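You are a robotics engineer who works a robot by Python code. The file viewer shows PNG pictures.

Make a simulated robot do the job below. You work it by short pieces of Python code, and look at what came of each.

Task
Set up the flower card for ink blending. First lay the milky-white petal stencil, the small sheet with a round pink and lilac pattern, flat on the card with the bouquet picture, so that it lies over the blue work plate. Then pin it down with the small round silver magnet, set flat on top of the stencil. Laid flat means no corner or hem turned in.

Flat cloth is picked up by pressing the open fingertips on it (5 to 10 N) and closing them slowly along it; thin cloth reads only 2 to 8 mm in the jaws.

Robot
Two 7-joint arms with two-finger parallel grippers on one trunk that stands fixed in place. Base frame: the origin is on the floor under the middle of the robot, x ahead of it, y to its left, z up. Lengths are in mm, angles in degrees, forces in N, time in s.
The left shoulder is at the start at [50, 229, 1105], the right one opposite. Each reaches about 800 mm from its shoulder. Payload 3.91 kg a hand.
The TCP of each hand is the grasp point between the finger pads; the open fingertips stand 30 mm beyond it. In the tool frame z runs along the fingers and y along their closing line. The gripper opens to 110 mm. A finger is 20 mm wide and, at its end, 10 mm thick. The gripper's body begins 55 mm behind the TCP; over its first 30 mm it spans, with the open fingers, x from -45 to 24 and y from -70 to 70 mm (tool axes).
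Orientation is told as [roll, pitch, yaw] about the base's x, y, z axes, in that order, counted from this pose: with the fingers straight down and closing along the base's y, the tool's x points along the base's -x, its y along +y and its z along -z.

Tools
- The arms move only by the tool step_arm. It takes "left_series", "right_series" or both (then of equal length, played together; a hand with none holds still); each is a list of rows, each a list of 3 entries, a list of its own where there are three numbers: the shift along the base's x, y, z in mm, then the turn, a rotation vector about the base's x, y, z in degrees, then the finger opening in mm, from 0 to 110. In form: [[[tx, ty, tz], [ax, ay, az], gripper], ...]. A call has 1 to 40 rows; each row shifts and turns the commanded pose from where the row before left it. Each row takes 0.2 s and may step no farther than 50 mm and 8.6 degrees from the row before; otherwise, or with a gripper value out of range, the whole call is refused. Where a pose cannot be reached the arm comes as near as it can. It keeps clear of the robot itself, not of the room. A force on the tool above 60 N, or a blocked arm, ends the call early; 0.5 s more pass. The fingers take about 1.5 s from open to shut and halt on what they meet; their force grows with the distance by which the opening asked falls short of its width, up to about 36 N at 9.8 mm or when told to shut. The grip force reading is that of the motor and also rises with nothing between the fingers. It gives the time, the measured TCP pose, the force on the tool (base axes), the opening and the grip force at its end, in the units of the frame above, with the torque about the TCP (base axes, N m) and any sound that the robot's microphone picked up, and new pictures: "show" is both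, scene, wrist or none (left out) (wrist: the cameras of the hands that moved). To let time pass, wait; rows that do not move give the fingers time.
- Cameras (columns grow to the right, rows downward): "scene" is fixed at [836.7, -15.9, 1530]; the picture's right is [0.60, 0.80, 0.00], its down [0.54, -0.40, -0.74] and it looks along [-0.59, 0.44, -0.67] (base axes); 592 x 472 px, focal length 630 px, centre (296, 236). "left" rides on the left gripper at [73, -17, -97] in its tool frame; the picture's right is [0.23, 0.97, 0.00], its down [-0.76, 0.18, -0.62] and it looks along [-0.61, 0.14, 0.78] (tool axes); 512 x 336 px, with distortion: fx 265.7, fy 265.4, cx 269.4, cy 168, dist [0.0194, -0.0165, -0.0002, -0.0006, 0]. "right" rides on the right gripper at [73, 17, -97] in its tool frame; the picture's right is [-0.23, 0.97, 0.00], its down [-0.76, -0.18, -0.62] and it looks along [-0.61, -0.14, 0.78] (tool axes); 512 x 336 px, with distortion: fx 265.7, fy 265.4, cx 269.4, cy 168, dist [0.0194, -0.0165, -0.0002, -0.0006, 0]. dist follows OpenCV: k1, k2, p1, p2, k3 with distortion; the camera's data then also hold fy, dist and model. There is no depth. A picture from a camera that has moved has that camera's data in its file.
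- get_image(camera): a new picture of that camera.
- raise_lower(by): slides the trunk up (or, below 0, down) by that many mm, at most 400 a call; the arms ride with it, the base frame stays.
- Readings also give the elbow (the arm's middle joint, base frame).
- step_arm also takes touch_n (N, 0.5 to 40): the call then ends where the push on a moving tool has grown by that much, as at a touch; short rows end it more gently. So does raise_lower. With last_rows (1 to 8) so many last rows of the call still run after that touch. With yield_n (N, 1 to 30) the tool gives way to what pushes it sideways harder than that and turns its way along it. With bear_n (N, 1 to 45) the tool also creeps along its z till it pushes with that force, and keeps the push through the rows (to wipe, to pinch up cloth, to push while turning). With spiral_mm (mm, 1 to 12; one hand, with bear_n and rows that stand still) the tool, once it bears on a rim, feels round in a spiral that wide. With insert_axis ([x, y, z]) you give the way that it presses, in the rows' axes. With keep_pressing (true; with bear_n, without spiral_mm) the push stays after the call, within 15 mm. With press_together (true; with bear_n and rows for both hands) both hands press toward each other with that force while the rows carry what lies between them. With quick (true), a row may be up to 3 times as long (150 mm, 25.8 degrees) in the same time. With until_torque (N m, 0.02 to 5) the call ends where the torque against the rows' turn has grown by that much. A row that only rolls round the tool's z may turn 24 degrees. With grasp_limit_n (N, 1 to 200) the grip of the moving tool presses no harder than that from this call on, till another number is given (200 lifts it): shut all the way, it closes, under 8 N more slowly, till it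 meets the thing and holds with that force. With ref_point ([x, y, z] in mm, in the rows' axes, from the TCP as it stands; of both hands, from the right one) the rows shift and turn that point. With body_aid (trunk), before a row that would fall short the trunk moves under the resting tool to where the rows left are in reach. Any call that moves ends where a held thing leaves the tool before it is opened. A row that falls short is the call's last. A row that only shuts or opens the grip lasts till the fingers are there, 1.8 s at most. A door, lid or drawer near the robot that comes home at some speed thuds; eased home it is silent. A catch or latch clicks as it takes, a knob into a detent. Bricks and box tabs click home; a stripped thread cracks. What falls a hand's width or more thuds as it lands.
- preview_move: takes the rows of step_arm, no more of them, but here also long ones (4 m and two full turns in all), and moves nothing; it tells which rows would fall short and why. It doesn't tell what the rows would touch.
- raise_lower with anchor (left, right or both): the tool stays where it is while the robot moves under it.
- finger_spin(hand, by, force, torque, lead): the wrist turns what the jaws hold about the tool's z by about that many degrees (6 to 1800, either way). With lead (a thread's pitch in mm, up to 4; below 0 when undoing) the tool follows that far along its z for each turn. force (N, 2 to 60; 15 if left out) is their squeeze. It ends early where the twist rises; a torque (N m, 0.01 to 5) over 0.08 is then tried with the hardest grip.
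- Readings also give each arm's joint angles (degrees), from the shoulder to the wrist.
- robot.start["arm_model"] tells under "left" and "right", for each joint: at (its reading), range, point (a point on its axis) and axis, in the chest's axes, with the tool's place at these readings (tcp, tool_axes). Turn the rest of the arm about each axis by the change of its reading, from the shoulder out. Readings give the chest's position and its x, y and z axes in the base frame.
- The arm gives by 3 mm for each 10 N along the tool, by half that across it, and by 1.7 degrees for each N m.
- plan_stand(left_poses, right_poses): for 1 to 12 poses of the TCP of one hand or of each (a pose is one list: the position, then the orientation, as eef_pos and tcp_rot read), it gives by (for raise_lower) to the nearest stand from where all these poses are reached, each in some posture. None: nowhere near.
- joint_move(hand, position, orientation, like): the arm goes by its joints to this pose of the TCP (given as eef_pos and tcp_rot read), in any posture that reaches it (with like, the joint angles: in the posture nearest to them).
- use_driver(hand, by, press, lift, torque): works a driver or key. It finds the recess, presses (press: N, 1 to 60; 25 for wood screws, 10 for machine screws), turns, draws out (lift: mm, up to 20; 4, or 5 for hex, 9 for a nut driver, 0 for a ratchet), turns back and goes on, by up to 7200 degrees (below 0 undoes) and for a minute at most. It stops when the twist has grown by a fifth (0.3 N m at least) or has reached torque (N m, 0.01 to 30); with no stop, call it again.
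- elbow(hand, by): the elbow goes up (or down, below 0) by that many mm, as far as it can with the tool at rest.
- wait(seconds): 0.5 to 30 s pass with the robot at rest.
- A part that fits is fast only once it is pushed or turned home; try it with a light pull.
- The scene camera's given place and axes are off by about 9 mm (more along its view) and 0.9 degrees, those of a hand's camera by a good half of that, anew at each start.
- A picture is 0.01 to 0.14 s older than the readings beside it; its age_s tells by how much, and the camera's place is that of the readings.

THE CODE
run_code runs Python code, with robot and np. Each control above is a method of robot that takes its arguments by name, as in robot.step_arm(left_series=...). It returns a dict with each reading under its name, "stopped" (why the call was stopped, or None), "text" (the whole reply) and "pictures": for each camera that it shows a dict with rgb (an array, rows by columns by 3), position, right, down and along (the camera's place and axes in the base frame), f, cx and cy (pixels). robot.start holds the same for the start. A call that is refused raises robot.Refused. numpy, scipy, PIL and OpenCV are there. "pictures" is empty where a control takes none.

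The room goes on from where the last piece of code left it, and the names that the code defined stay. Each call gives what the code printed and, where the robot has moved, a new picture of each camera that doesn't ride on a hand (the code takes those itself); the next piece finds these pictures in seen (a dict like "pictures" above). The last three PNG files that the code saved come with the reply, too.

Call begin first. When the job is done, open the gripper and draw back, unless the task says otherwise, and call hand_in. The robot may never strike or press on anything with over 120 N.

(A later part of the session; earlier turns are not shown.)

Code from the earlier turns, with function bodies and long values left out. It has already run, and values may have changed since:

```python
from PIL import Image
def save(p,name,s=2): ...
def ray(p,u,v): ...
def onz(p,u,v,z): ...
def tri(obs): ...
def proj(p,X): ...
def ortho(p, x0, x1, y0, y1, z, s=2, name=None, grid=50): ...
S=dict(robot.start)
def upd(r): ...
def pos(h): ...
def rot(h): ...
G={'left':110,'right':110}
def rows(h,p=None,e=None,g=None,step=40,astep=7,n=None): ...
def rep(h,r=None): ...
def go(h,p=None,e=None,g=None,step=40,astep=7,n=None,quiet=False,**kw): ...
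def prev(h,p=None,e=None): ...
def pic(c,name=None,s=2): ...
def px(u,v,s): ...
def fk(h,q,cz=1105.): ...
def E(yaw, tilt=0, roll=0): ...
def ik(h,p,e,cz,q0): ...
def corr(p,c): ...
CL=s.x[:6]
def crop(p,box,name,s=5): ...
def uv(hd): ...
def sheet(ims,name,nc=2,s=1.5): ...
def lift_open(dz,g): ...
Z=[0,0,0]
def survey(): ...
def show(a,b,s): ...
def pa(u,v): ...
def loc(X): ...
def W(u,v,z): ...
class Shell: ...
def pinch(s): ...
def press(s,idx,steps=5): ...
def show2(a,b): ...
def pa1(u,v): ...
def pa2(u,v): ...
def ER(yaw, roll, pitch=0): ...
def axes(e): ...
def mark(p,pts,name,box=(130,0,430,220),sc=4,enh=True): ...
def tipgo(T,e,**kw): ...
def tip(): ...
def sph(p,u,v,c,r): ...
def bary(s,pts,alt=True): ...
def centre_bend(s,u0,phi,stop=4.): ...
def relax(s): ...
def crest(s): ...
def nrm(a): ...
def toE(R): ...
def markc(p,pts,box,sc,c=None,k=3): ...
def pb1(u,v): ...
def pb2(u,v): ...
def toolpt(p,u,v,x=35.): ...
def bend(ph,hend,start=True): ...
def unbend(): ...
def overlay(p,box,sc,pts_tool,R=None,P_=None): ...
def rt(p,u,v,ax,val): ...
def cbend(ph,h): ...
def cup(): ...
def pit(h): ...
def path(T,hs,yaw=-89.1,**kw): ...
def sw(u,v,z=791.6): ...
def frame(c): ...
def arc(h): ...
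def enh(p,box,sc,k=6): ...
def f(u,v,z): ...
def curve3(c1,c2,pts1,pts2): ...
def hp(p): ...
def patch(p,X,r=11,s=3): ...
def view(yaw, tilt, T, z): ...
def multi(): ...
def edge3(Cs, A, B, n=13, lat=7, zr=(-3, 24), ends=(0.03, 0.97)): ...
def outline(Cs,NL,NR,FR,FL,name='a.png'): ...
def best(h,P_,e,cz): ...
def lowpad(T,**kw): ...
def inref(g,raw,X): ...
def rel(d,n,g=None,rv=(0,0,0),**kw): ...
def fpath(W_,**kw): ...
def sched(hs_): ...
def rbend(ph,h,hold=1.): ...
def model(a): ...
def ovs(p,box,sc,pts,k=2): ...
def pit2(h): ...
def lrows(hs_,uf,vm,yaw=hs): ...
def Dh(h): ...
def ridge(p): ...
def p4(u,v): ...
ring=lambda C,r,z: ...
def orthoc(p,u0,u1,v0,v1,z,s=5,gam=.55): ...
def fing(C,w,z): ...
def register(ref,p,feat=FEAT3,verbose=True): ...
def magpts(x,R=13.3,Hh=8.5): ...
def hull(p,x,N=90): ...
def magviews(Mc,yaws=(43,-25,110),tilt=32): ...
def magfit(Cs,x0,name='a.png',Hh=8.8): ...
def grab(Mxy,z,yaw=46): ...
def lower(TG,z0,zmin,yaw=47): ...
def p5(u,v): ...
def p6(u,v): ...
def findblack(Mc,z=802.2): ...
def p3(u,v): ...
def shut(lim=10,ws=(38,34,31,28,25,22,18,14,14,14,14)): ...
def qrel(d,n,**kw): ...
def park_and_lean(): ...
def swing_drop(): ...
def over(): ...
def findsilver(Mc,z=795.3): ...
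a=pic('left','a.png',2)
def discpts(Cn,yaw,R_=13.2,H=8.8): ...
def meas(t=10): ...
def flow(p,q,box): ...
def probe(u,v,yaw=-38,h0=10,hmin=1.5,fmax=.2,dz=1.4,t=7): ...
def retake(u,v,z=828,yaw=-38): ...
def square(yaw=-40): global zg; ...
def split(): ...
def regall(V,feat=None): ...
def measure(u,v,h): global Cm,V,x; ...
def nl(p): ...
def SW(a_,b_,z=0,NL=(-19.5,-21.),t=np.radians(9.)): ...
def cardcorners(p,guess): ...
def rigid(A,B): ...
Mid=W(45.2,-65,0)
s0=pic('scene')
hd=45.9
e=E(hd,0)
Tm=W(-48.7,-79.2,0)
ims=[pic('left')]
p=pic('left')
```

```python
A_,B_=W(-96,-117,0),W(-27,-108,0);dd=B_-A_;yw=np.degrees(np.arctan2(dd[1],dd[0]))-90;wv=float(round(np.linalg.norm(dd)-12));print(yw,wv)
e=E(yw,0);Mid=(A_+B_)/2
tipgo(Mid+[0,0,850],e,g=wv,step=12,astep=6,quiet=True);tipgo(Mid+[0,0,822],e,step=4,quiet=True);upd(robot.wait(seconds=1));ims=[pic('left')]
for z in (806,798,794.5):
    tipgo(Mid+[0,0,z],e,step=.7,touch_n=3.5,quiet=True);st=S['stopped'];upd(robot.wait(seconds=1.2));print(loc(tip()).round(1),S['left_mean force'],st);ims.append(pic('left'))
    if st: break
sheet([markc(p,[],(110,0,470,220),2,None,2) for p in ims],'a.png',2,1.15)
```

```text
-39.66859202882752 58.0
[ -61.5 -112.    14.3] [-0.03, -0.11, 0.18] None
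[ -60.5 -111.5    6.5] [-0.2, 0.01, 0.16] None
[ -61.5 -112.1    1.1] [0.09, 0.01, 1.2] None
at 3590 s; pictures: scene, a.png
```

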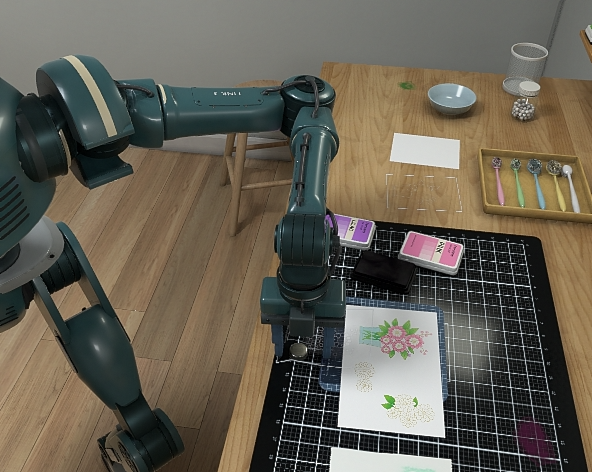

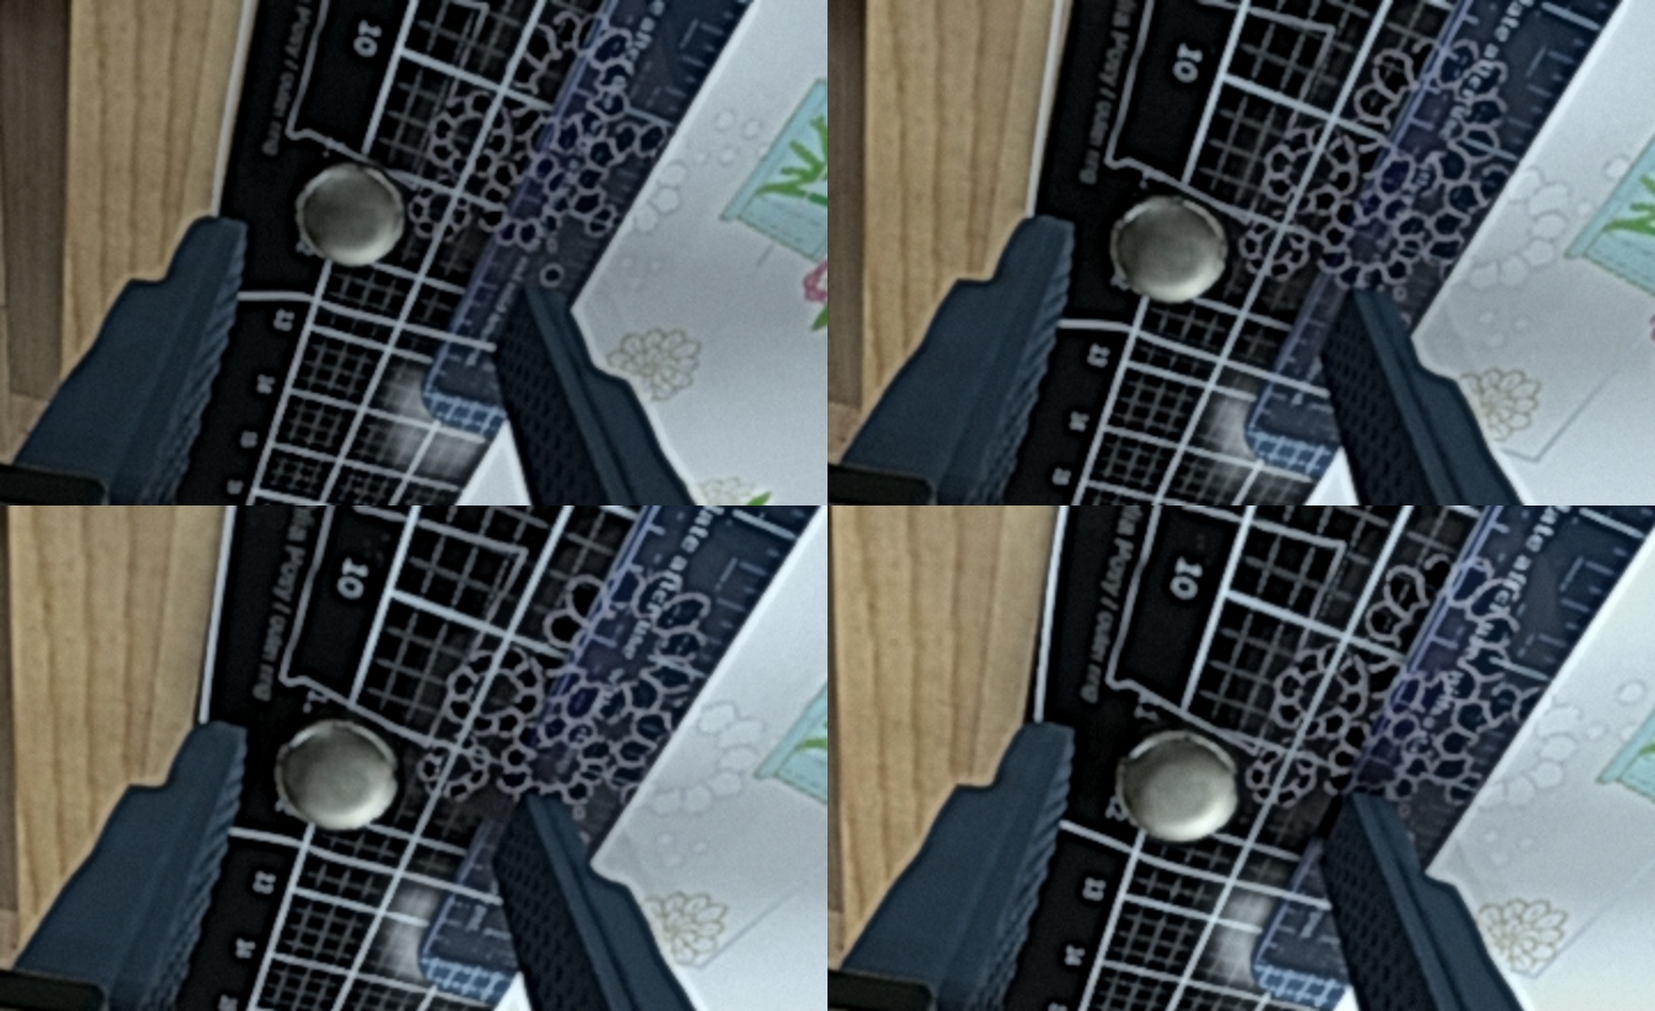

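```python
ims=[]
for dz,n in ((6,12),(8,12),(14,10)):
    qrel([0,0,dz],n);upd(robot.wait(seconds=.8));ims.append(pic('left'))
qrel([0,0,30.],5)
go('left',W(-72,-82,880),E(45,3),g=110,step=8,astep=6,quiet=True);upd(robot.wait(seconds=1));p=pic('left')
sheet([markc(q,[],(110,0,470,220),2,None,2) for q in ims],'a.png',2,1.15)
Image.fromarray(orthoc(corr(p,CL),-125,60,-160,0,795,5,.8)).save('b.png')
```

```text
at 3606 s; pictures: scene, a.png, b.png
```

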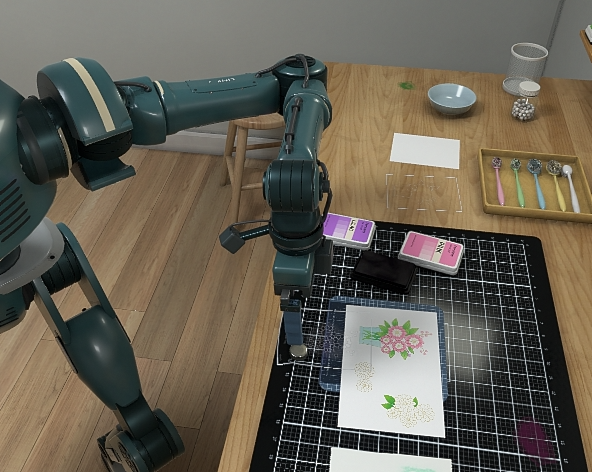

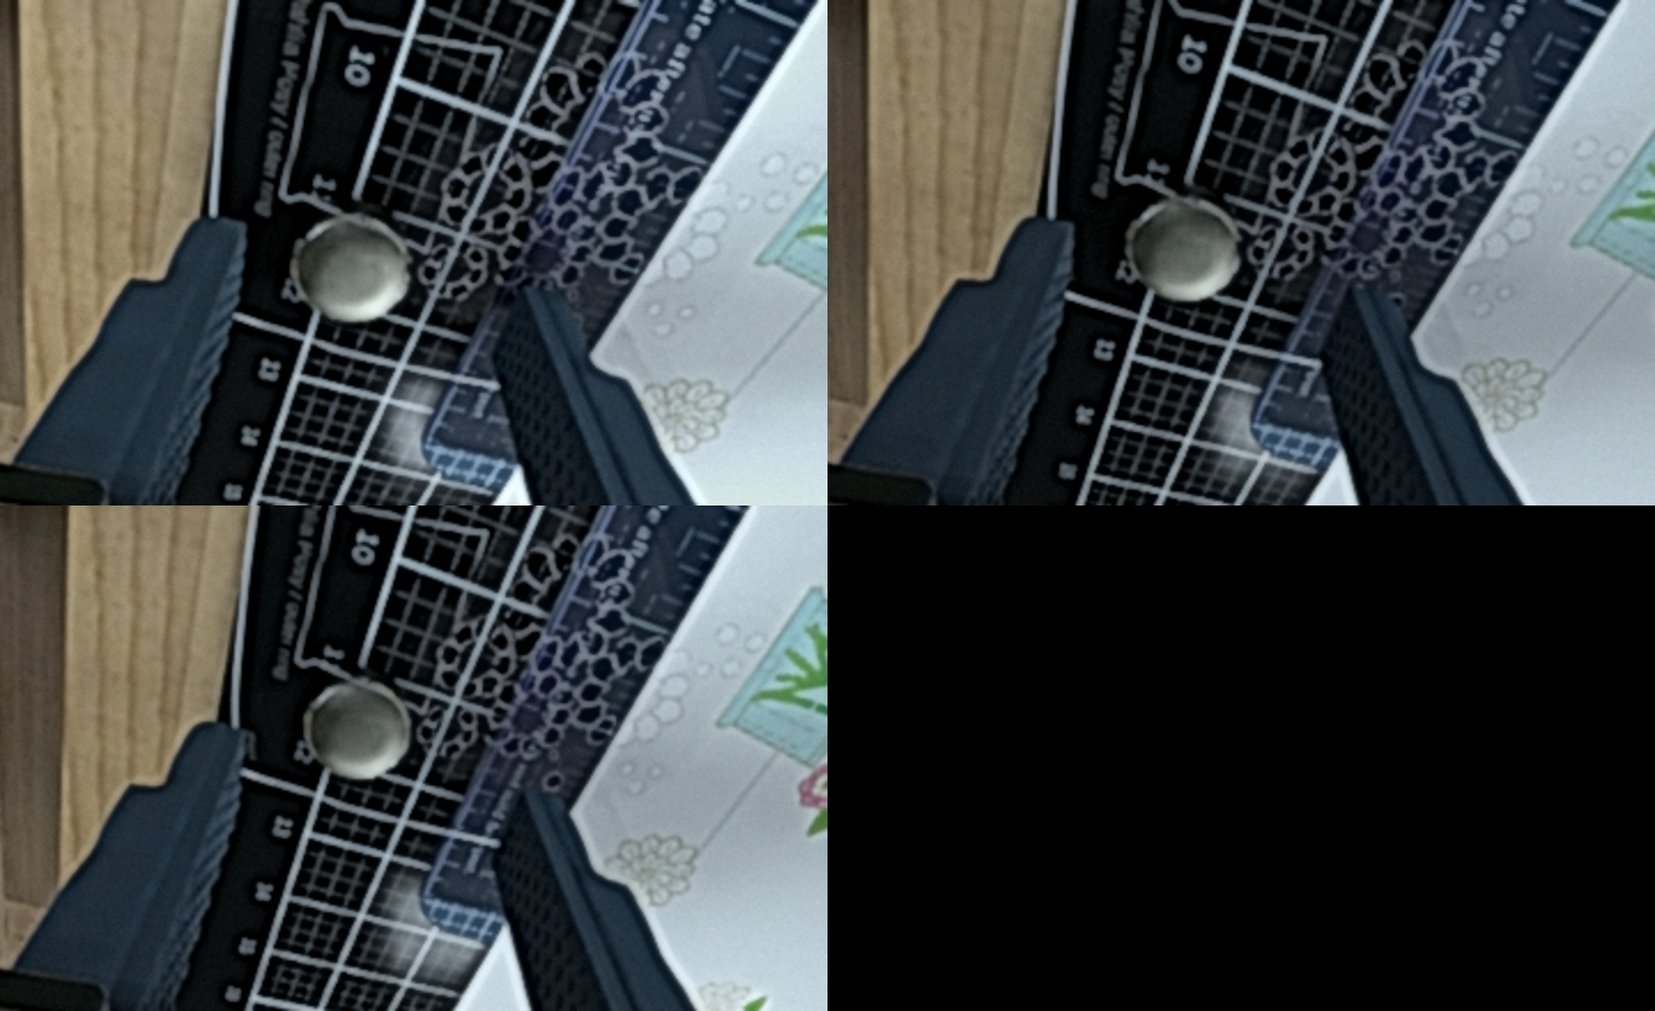

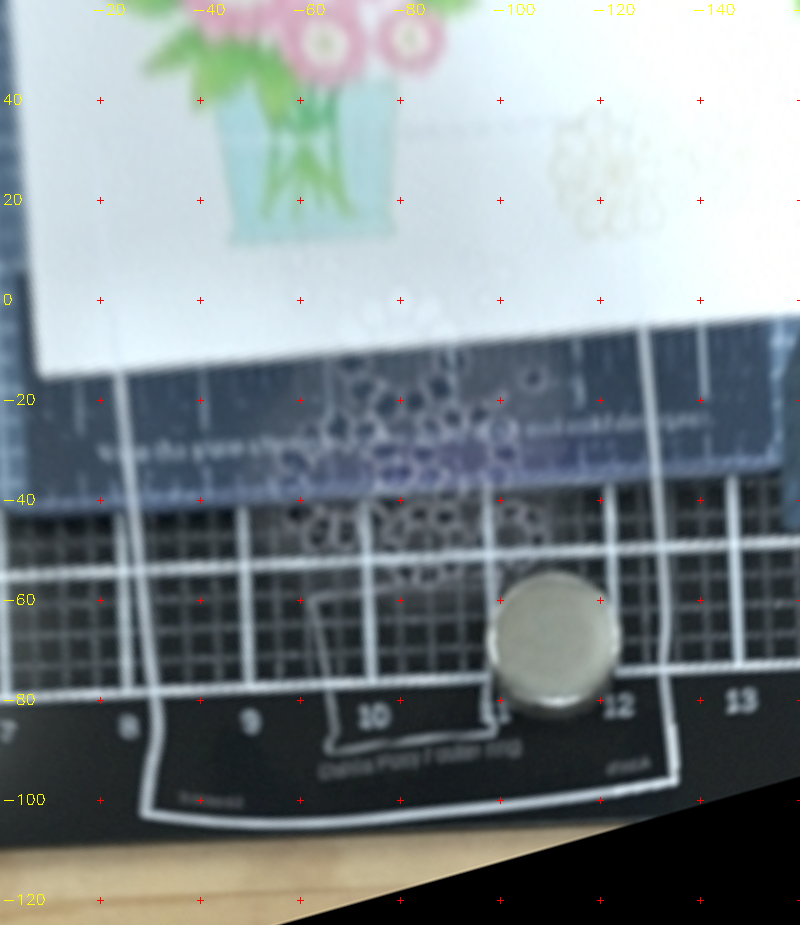

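```python
hd=42.9+5.4;cu,cv_=uv(hd);e=E(hd,0);Mid=W(-53.5,-82,0)
tipgo(Mid+[0,0,830],e,g=110,step=8,astep=4,quiet=True);tipgo(Mid+[0,0,803],e,step=3,quiet=True);upd(robot.wait(seconds=1));ims=[pic('left')]
tipgo(Mid+[0,0,793],e,step=.6,touch_n=1.6,quiet=True);upd(robot.wait(seconds=.6));ims.append(pic('left'));print(S['stopped'],loc(tip()))
sheet([markc(p,[],(90,0,470,230),2,None,2) for p in ims],'a.png',2,1.15)
```

```text
None [-54.24 -81.96   1.  ]
at 3615 s; pictures: scene, a.png
```

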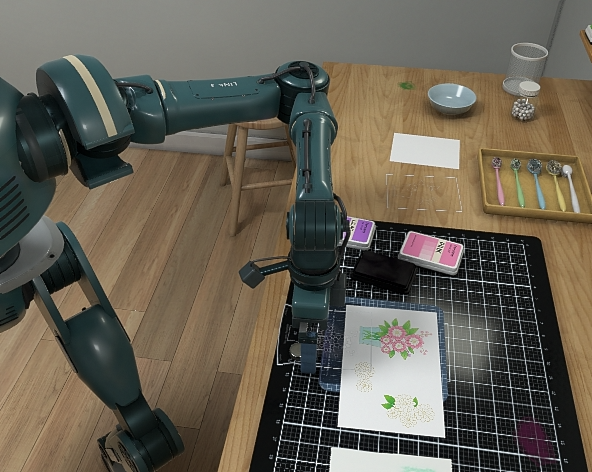

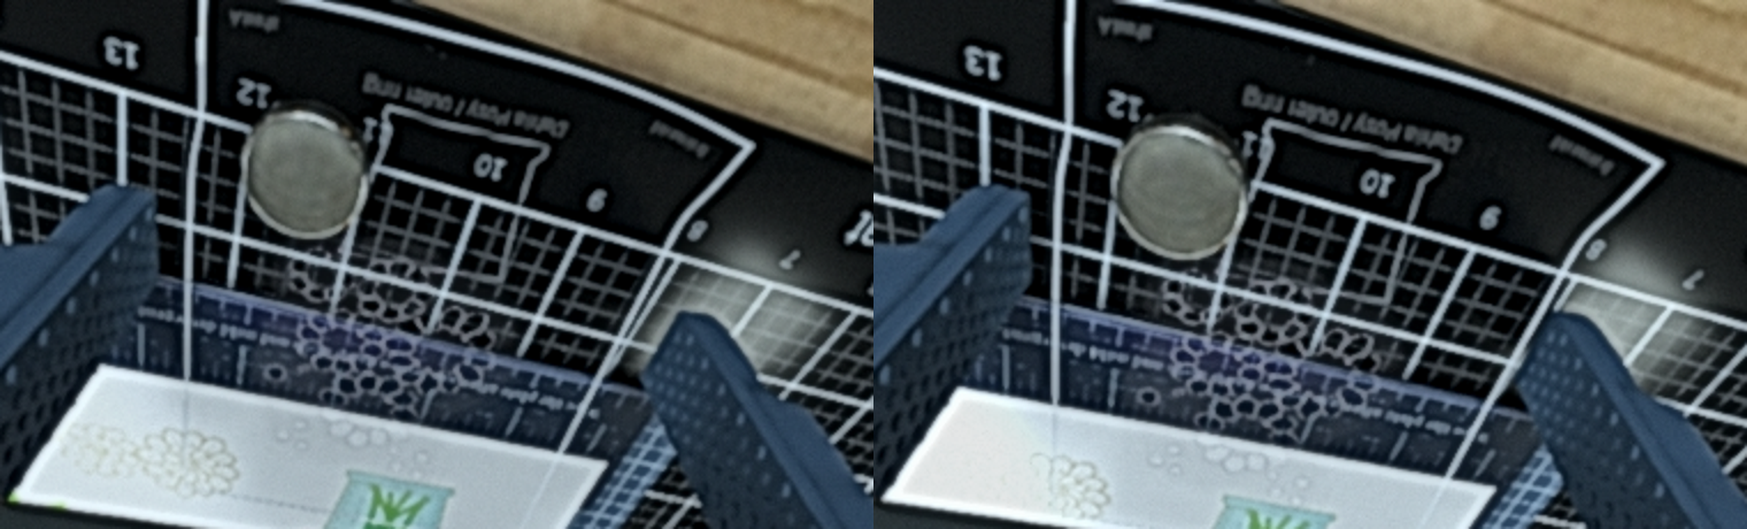

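```python
import inspect
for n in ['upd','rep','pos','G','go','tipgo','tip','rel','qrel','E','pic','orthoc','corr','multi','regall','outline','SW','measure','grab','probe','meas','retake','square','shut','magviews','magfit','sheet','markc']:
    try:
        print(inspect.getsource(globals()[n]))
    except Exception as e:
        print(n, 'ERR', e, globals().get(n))
```

```text
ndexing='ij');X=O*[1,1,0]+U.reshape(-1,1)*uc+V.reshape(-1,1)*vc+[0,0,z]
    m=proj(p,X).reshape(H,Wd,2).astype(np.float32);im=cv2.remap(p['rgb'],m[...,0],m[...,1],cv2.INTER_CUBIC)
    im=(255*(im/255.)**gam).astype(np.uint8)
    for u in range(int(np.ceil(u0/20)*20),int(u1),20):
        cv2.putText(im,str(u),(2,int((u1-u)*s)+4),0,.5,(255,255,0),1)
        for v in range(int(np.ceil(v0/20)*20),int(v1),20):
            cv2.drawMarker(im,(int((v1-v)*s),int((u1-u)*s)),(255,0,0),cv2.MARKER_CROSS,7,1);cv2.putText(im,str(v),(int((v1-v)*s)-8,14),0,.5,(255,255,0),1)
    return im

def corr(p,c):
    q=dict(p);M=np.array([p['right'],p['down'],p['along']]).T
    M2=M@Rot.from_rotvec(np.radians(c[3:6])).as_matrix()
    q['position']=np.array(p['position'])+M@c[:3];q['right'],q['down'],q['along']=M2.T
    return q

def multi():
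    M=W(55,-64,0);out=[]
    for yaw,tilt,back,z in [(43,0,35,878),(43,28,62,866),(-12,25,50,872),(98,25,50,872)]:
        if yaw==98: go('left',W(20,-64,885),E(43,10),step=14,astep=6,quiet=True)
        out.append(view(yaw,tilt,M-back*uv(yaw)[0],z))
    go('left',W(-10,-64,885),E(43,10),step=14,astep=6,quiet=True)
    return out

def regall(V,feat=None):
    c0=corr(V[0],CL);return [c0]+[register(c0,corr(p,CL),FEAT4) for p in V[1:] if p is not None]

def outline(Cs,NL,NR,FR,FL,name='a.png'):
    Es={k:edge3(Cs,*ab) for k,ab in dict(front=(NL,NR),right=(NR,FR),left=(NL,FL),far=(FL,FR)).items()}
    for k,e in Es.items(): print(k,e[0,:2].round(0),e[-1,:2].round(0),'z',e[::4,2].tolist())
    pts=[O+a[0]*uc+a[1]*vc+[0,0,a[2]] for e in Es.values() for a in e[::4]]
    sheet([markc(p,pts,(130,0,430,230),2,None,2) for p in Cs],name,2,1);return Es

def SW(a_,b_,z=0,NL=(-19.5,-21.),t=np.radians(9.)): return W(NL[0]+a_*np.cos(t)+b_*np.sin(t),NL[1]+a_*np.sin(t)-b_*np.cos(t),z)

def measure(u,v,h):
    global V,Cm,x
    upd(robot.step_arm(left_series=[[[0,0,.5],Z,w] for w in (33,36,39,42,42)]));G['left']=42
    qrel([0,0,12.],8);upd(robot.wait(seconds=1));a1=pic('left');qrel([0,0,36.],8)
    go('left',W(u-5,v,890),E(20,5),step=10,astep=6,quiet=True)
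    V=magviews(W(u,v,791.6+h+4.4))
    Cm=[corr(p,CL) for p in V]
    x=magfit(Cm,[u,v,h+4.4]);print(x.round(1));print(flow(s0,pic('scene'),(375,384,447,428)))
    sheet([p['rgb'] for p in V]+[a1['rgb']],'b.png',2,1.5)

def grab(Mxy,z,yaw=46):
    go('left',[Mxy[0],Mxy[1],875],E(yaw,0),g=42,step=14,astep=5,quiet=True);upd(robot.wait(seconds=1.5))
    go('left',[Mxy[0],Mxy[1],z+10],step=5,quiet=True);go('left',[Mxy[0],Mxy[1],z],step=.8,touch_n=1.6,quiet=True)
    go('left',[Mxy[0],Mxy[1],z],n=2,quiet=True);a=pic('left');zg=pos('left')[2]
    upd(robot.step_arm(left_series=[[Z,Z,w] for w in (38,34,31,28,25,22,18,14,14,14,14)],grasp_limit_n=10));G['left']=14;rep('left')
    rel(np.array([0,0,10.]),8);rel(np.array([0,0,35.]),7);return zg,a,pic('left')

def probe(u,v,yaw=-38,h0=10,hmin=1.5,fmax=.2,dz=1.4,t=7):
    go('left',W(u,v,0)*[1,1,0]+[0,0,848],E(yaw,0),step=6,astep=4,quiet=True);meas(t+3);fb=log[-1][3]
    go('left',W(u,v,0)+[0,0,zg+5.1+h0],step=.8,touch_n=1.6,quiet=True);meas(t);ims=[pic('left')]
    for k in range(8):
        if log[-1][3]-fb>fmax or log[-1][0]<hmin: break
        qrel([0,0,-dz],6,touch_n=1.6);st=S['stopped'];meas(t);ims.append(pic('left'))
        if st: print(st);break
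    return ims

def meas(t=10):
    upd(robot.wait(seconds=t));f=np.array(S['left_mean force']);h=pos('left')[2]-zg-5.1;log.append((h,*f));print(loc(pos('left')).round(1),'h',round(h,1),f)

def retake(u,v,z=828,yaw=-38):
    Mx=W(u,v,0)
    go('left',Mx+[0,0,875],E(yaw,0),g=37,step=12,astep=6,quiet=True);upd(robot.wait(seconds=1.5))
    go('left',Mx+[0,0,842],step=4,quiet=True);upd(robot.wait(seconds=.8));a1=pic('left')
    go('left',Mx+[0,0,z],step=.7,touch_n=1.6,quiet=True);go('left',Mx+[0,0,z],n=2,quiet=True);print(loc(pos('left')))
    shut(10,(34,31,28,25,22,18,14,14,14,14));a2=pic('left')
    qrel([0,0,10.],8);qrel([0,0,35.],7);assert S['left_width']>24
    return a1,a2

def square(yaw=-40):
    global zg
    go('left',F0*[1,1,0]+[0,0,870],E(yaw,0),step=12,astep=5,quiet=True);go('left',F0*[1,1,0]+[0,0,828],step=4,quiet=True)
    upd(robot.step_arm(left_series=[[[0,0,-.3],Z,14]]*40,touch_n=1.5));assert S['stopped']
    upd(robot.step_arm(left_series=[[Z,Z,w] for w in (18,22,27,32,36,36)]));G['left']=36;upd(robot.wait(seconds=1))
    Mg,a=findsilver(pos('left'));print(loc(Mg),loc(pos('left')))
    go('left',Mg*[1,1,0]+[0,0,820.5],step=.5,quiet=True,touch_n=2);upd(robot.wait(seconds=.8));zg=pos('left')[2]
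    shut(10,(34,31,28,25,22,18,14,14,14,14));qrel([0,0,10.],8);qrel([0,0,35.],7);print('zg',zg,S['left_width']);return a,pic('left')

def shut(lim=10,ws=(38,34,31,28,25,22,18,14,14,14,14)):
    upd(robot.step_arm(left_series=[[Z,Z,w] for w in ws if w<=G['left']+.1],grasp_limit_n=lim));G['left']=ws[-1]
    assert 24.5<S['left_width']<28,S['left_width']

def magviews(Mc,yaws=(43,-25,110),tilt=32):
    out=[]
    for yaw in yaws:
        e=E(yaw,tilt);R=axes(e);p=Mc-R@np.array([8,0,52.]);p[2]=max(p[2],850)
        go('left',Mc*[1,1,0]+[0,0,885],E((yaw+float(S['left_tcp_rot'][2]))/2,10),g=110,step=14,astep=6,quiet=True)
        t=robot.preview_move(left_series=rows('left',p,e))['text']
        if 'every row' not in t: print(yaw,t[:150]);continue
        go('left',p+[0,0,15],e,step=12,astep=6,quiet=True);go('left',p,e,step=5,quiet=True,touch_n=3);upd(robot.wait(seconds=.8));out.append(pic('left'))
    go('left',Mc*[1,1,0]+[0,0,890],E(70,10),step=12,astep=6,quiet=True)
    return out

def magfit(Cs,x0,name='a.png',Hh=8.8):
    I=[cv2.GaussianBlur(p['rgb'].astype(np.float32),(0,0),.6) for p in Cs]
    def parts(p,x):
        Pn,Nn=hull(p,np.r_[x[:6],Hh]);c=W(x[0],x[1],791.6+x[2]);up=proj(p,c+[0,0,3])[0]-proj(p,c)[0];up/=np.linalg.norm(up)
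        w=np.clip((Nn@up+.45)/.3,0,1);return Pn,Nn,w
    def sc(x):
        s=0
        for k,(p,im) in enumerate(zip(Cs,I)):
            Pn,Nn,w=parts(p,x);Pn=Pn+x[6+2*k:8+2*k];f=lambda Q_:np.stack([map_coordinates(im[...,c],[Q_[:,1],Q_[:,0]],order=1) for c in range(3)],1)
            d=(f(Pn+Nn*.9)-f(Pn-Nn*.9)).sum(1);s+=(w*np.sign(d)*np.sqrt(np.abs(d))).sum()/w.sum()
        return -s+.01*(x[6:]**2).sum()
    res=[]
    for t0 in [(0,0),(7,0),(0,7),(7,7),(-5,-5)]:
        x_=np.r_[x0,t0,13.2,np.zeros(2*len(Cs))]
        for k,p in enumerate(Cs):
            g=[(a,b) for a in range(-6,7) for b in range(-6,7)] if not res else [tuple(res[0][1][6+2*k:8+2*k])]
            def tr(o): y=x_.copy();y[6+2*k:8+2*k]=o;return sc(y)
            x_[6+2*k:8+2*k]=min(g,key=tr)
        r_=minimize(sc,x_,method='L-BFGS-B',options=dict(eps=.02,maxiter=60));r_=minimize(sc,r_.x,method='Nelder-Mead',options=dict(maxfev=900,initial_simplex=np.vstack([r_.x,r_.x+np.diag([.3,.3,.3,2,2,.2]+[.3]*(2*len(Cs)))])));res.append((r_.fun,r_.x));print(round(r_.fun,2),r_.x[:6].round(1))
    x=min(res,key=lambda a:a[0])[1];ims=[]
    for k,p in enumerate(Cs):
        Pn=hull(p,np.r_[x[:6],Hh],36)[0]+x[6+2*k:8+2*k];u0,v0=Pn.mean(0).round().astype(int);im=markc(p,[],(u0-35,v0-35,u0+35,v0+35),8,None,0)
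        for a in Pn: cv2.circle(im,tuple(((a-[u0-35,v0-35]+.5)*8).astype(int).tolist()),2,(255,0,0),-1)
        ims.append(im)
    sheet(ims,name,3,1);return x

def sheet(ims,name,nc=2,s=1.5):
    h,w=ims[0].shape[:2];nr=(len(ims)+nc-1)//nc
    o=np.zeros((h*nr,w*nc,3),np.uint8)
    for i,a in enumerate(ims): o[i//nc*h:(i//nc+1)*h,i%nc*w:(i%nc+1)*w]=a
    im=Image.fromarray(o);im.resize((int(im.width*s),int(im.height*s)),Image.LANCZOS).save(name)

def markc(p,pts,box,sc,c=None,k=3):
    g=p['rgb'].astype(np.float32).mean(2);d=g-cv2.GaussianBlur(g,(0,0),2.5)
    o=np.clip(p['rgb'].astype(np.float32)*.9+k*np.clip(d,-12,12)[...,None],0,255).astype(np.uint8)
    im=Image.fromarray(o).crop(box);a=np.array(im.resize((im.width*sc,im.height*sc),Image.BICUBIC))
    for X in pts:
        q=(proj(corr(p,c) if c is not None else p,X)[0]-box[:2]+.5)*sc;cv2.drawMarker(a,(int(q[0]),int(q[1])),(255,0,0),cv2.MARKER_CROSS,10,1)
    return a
at 3615 s; pictures: none, as the robot has not moved
```

```python
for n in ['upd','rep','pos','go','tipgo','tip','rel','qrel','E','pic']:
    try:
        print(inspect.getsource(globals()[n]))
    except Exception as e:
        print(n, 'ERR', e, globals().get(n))
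upd(robot.wait(seconds=1));rep('left');print(loc(pos('left')),loc(tip('left')),G)
a=pic('left');s_=pic('scene')
Image.fromarray(a['rgb']).resize((1024,672),Image.LANCZOS).save('a.png')
Image.fromarray(s_['rgb']).resize((1184,944),Image.LANCZOS).save('b.png')
```

```text
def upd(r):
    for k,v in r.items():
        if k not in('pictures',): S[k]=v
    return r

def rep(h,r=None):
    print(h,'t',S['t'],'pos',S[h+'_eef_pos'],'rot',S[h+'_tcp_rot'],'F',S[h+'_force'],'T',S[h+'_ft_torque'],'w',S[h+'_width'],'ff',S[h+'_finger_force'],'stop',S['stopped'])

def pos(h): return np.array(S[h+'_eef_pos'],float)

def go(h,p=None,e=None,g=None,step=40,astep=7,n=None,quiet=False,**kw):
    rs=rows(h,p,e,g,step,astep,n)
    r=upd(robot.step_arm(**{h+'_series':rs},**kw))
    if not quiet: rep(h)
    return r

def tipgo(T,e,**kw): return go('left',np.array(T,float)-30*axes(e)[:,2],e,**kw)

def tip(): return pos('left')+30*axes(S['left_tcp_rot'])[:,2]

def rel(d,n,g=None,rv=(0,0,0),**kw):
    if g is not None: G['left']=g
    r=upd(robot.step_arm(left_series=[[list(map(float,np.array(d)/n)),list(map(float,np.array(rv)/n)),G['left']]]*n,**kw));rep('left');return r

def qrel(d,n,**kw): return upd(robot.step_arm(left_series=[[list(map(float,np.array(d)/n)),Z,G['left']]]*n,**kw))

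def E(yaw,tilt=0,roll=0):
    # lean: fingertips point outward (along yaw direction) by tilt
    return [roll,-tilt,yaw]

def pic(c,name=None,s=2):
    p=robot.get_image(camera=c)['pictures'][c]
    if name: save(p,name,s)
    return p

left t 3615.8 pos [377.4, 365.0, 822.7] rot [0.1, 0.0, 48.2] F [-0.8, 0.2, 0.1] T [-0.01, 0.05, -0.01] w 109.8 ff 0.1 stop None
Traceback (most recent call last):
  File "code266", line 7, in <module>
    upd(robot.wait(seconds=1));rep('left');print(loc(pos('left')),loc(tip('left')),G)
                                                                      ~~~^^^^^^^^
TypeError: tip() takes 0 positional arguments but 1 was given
at 3616 s; pictures: scene
```

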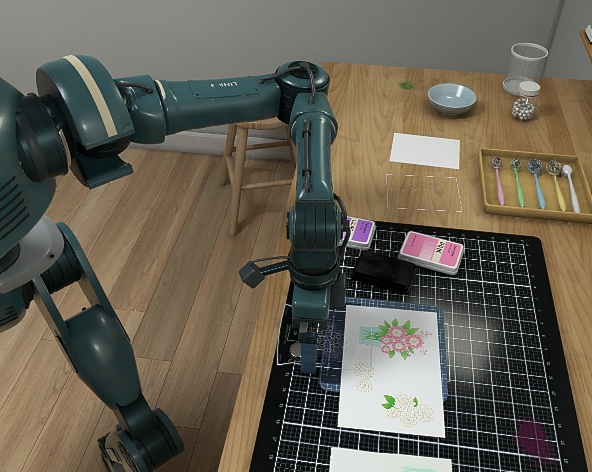

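```python
print(loc(pos('left')),loc(tip()),G)
a=pic('left');s_=pic('scene')
Image.fromarray(a['rgb']).resize((1024,672),Image.LANCZOS).save('a.png')
Image.fromarray(s_['rgb']).crop((240,260,480,460)).resize((1200,1000),Image.LANCZOS).save('b.png')
```

```text
[-54.24 -82.02  31.1 ] [-54.24 -81.96   1.1 ] {'left': 110, 'right': 60}
at 3616 s; pictures: a.png, b.png
```

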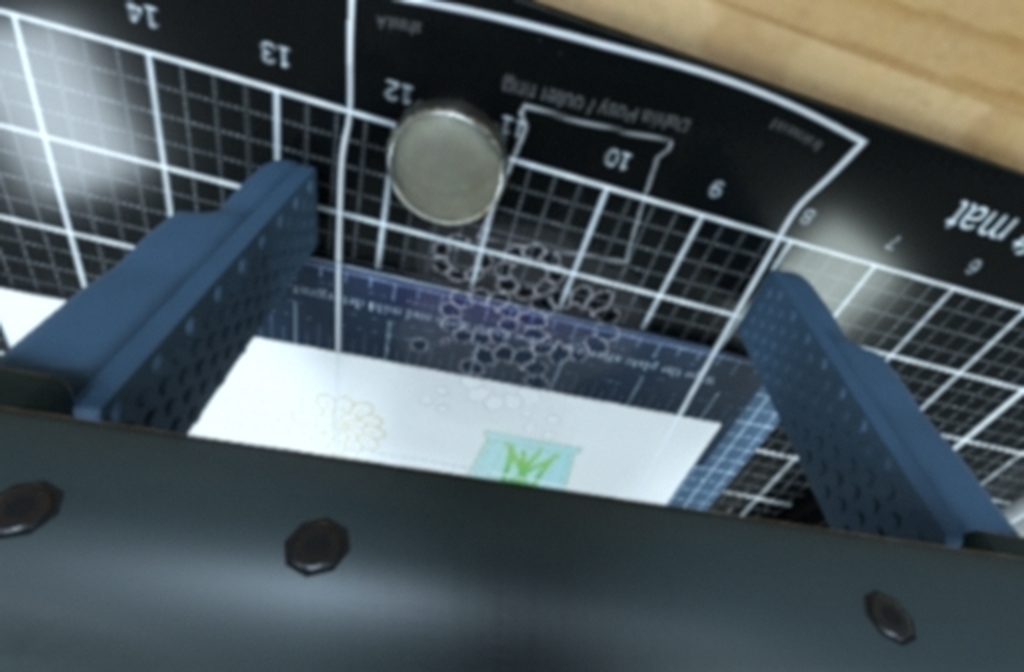

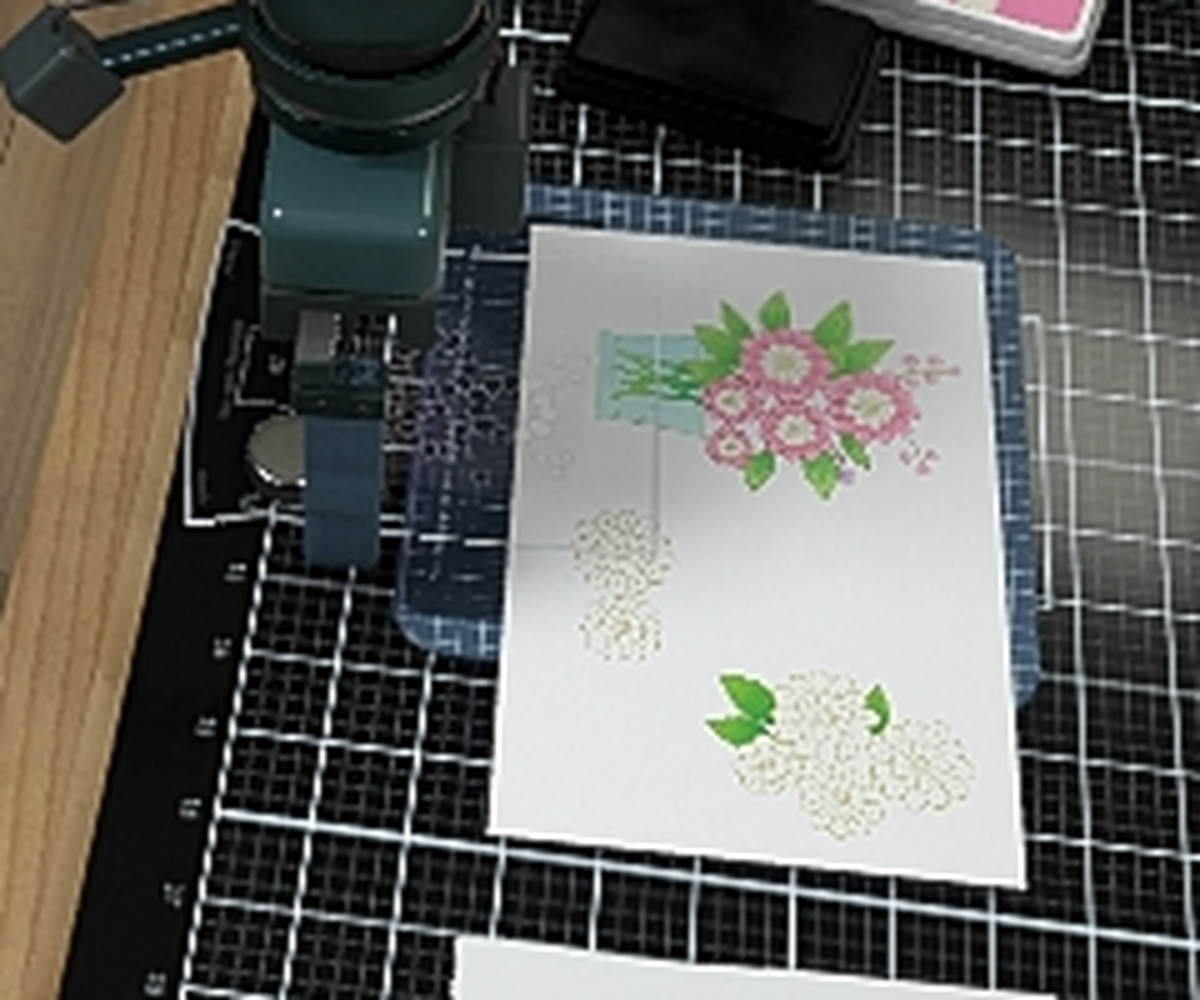

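```python
rel([0,0,-5.0],18,touch_n=1.5)
upd(robot.wait(seconds=1));print(loc(tip()),tip(),S['left_mean force'])
a=pic('left');Image.fromarray(a['rgb']).resize((1024,672),Image.LANCZOS).save('a.png')
```

```text
left t 3619.6 pos [378.1, 363.8, 818.2] rot [0.2, 0.0, 48.2] F [1.7, 0.6, -0.6] T [0.01, -0.01, 0.0] w 109.8 ff 0.1 stop None
[-54.54 -83.55  -3.3 ] [378.22 363.67 788.3 ] [0.2, -0.03, -0.01]
at 3621 s; pictures: scene, a.png
```

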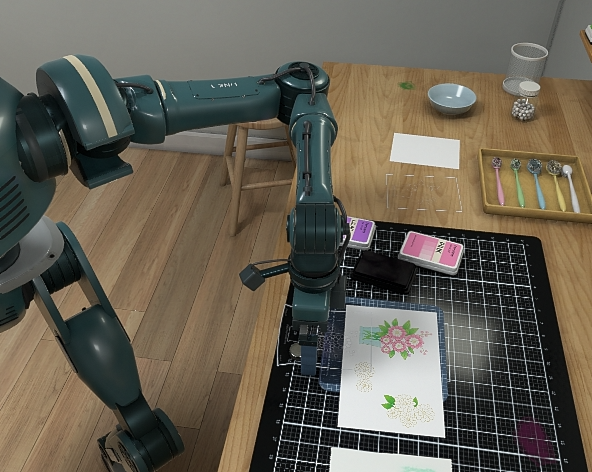

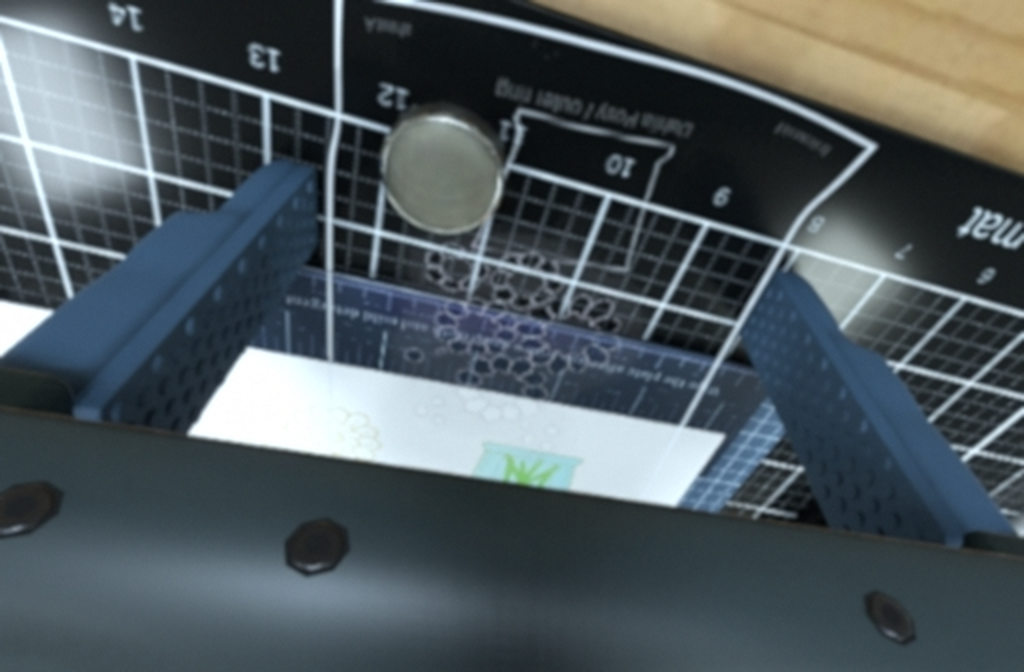

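```python
qrel([0,0,-.7],4,touch_n=1.5);print(S['stopped'])
ims=[]
for w in (107,104,100,97):
    upd(robot.step_arm(left_series=[[Z,Z,w]]*3));G['left']=w
    upd(robot.wait(seconds=.8));print(w,S['left_width'],S['left_finger_force'],S['left_mean force'],S['stopped'],tip().round(1));ims.append(pic('left')['rgb'])
sheet(ims,'a.png',2,1.5)
```

```text
None
107 107.3 0.4 [0.24, -0.12, 0.09] None [378.1 363.7 788.3]
104 104.2 0.7 [0.07, 0.34, -0.45] None [377.6 364.7 787.4]
100 100.4 1.0 [-0.15, -0.15, -0.13] None [377.6 364.7 787.4]
97 97.1 0.7 [0.15, 0.22, -0.2] None [377.6 364.8 787.3]
at 3634 s; pictures: scene, a.png
```

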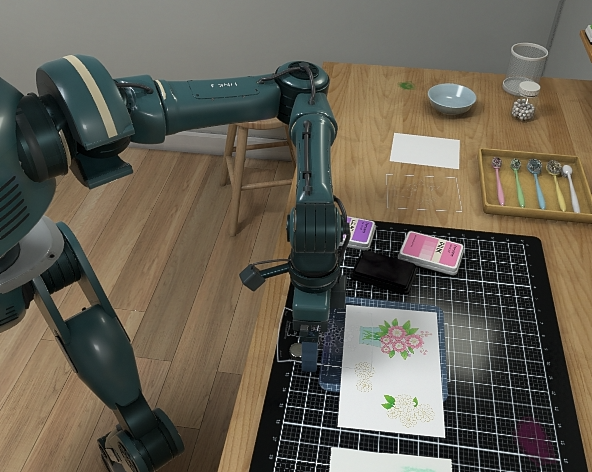

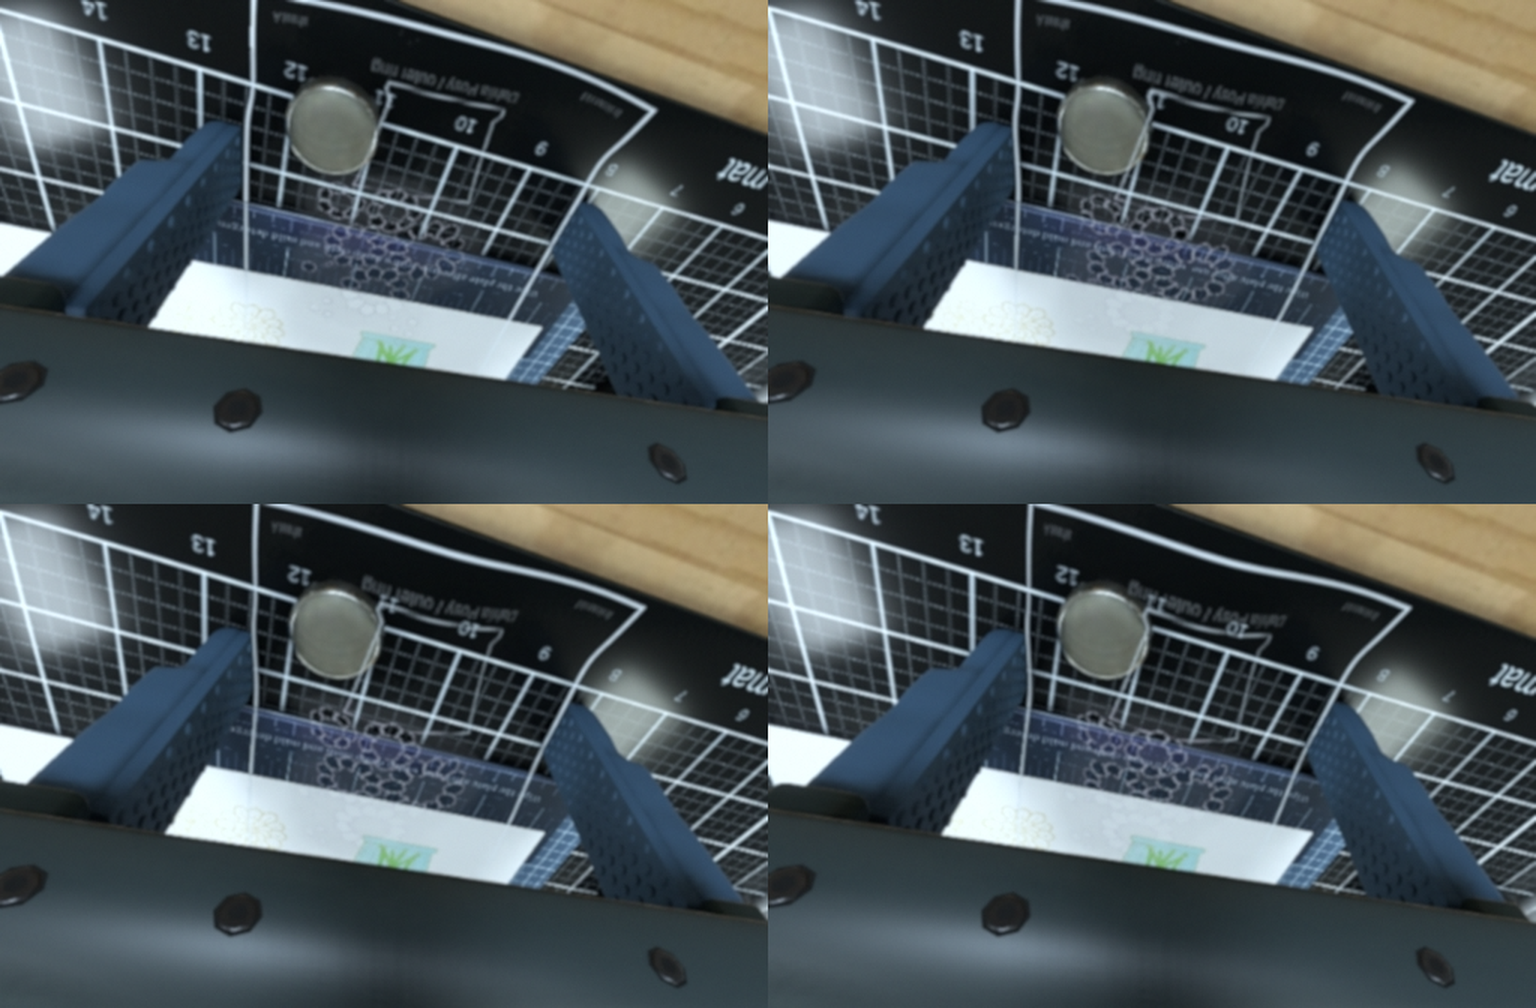

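```python
s0=pic('scene')
qrel([0,0,6.],10);print(S['stopped']);a1=pic('left');qrel([0,0,16.],12);rep('left')
upd(robot.wait(seconds=1));a2=pic('left');s_=pic('scene')
sheet([a1['rgb'],a2['rgb']],'a.png',2,1.5)
Image.fromarray(s_['rgb']).crop((240,260,480,460)).resize((1200,1000),Image.LANCZOS).save('b.png')
print(loc(tip()))
```

```text
None
left t 3638.9 pos [377.4, 365.8, 838.8] rot [-0.4, 0.0, 48.7] F [0.8, -0.1, 0.8] T [-0.01, -0.01, -0.02] w 97.1 ff 1.2 stop None
[-53.61 -81.46  17.  ]
at 3640 s; pictures: scene, a.png, b.png
```

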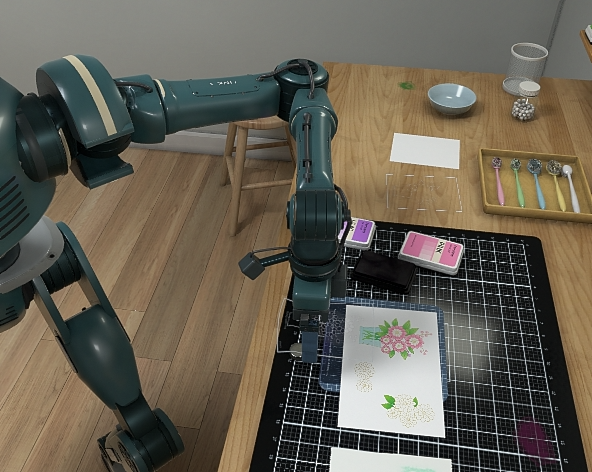

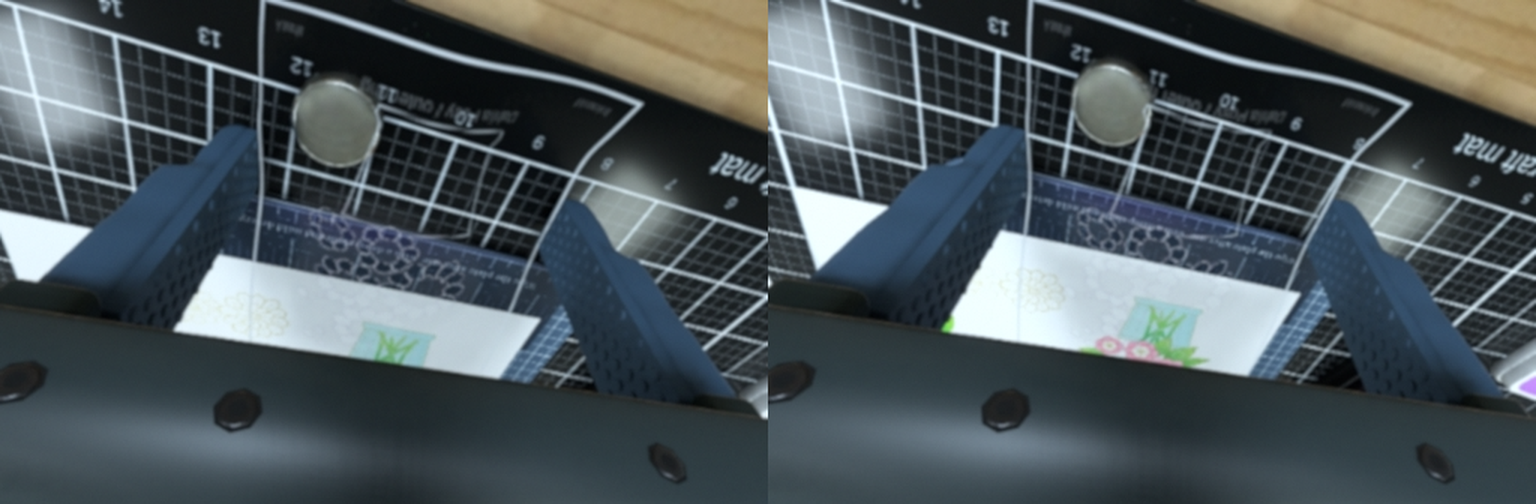

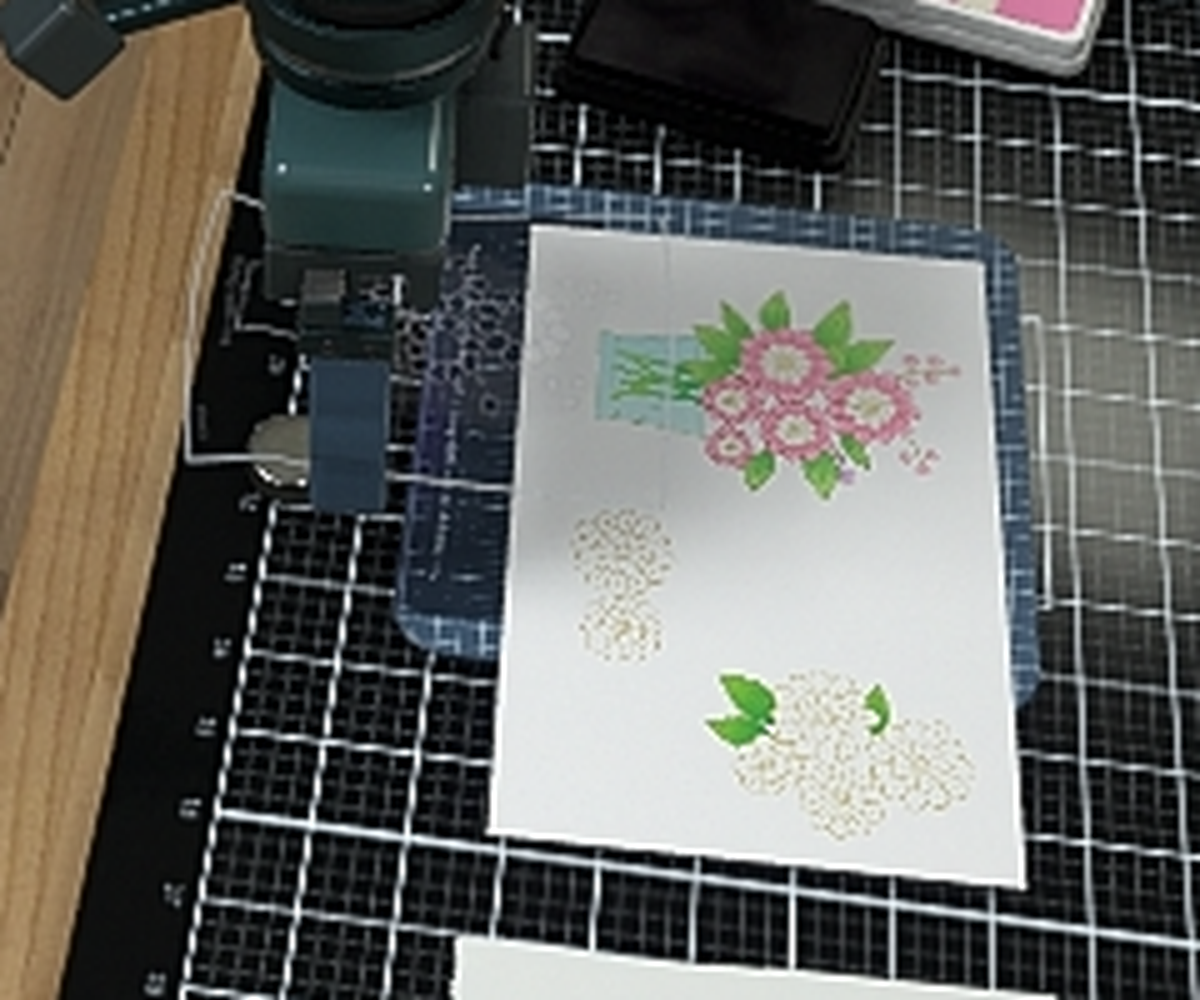

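```python
T=W(39.5,-63,791.6+17+30)
go('left',T,E(47.6,0),step=4,astep=1,quiet=True);rep('left')
go('left',W(39.5,-63,791.6+6+30),E(47.6,0),step=1,quiet=True,touch_n=2);upd(robot.wait(seconds=1));rep('left');print(loc(tip()))
a2=pic('left');s_=pic('scene')
Image.fromarray(a2['rgb']).resize((1024,672),Image.LANCZOS).save('a.png')
Image.fromarray(markc(s_,[],(300,270,480,450),6,None,2)).save('b.png')
```

```text
left t 3645.4 pos [433.2, 442.0, 839.4] rot [0.1, 0.0, 47.1] F [-0.4, 0.5, -0.3] T [-0.01, -0.02, 0.0] w 97.1 ff 0.4 stop None
left t 3649.1 pos [433.1, 443.0, 827.0] rot [0.2, 0.1, 47.8] F [0.3, -0.8, 0.7] T [0.02, -0.01, -0.03] w 97.1 ff 0.5 stop None
[ 39.6  -62.69   5.4 ]
at 3649 s; pictures: scene, a.png, b.png
```

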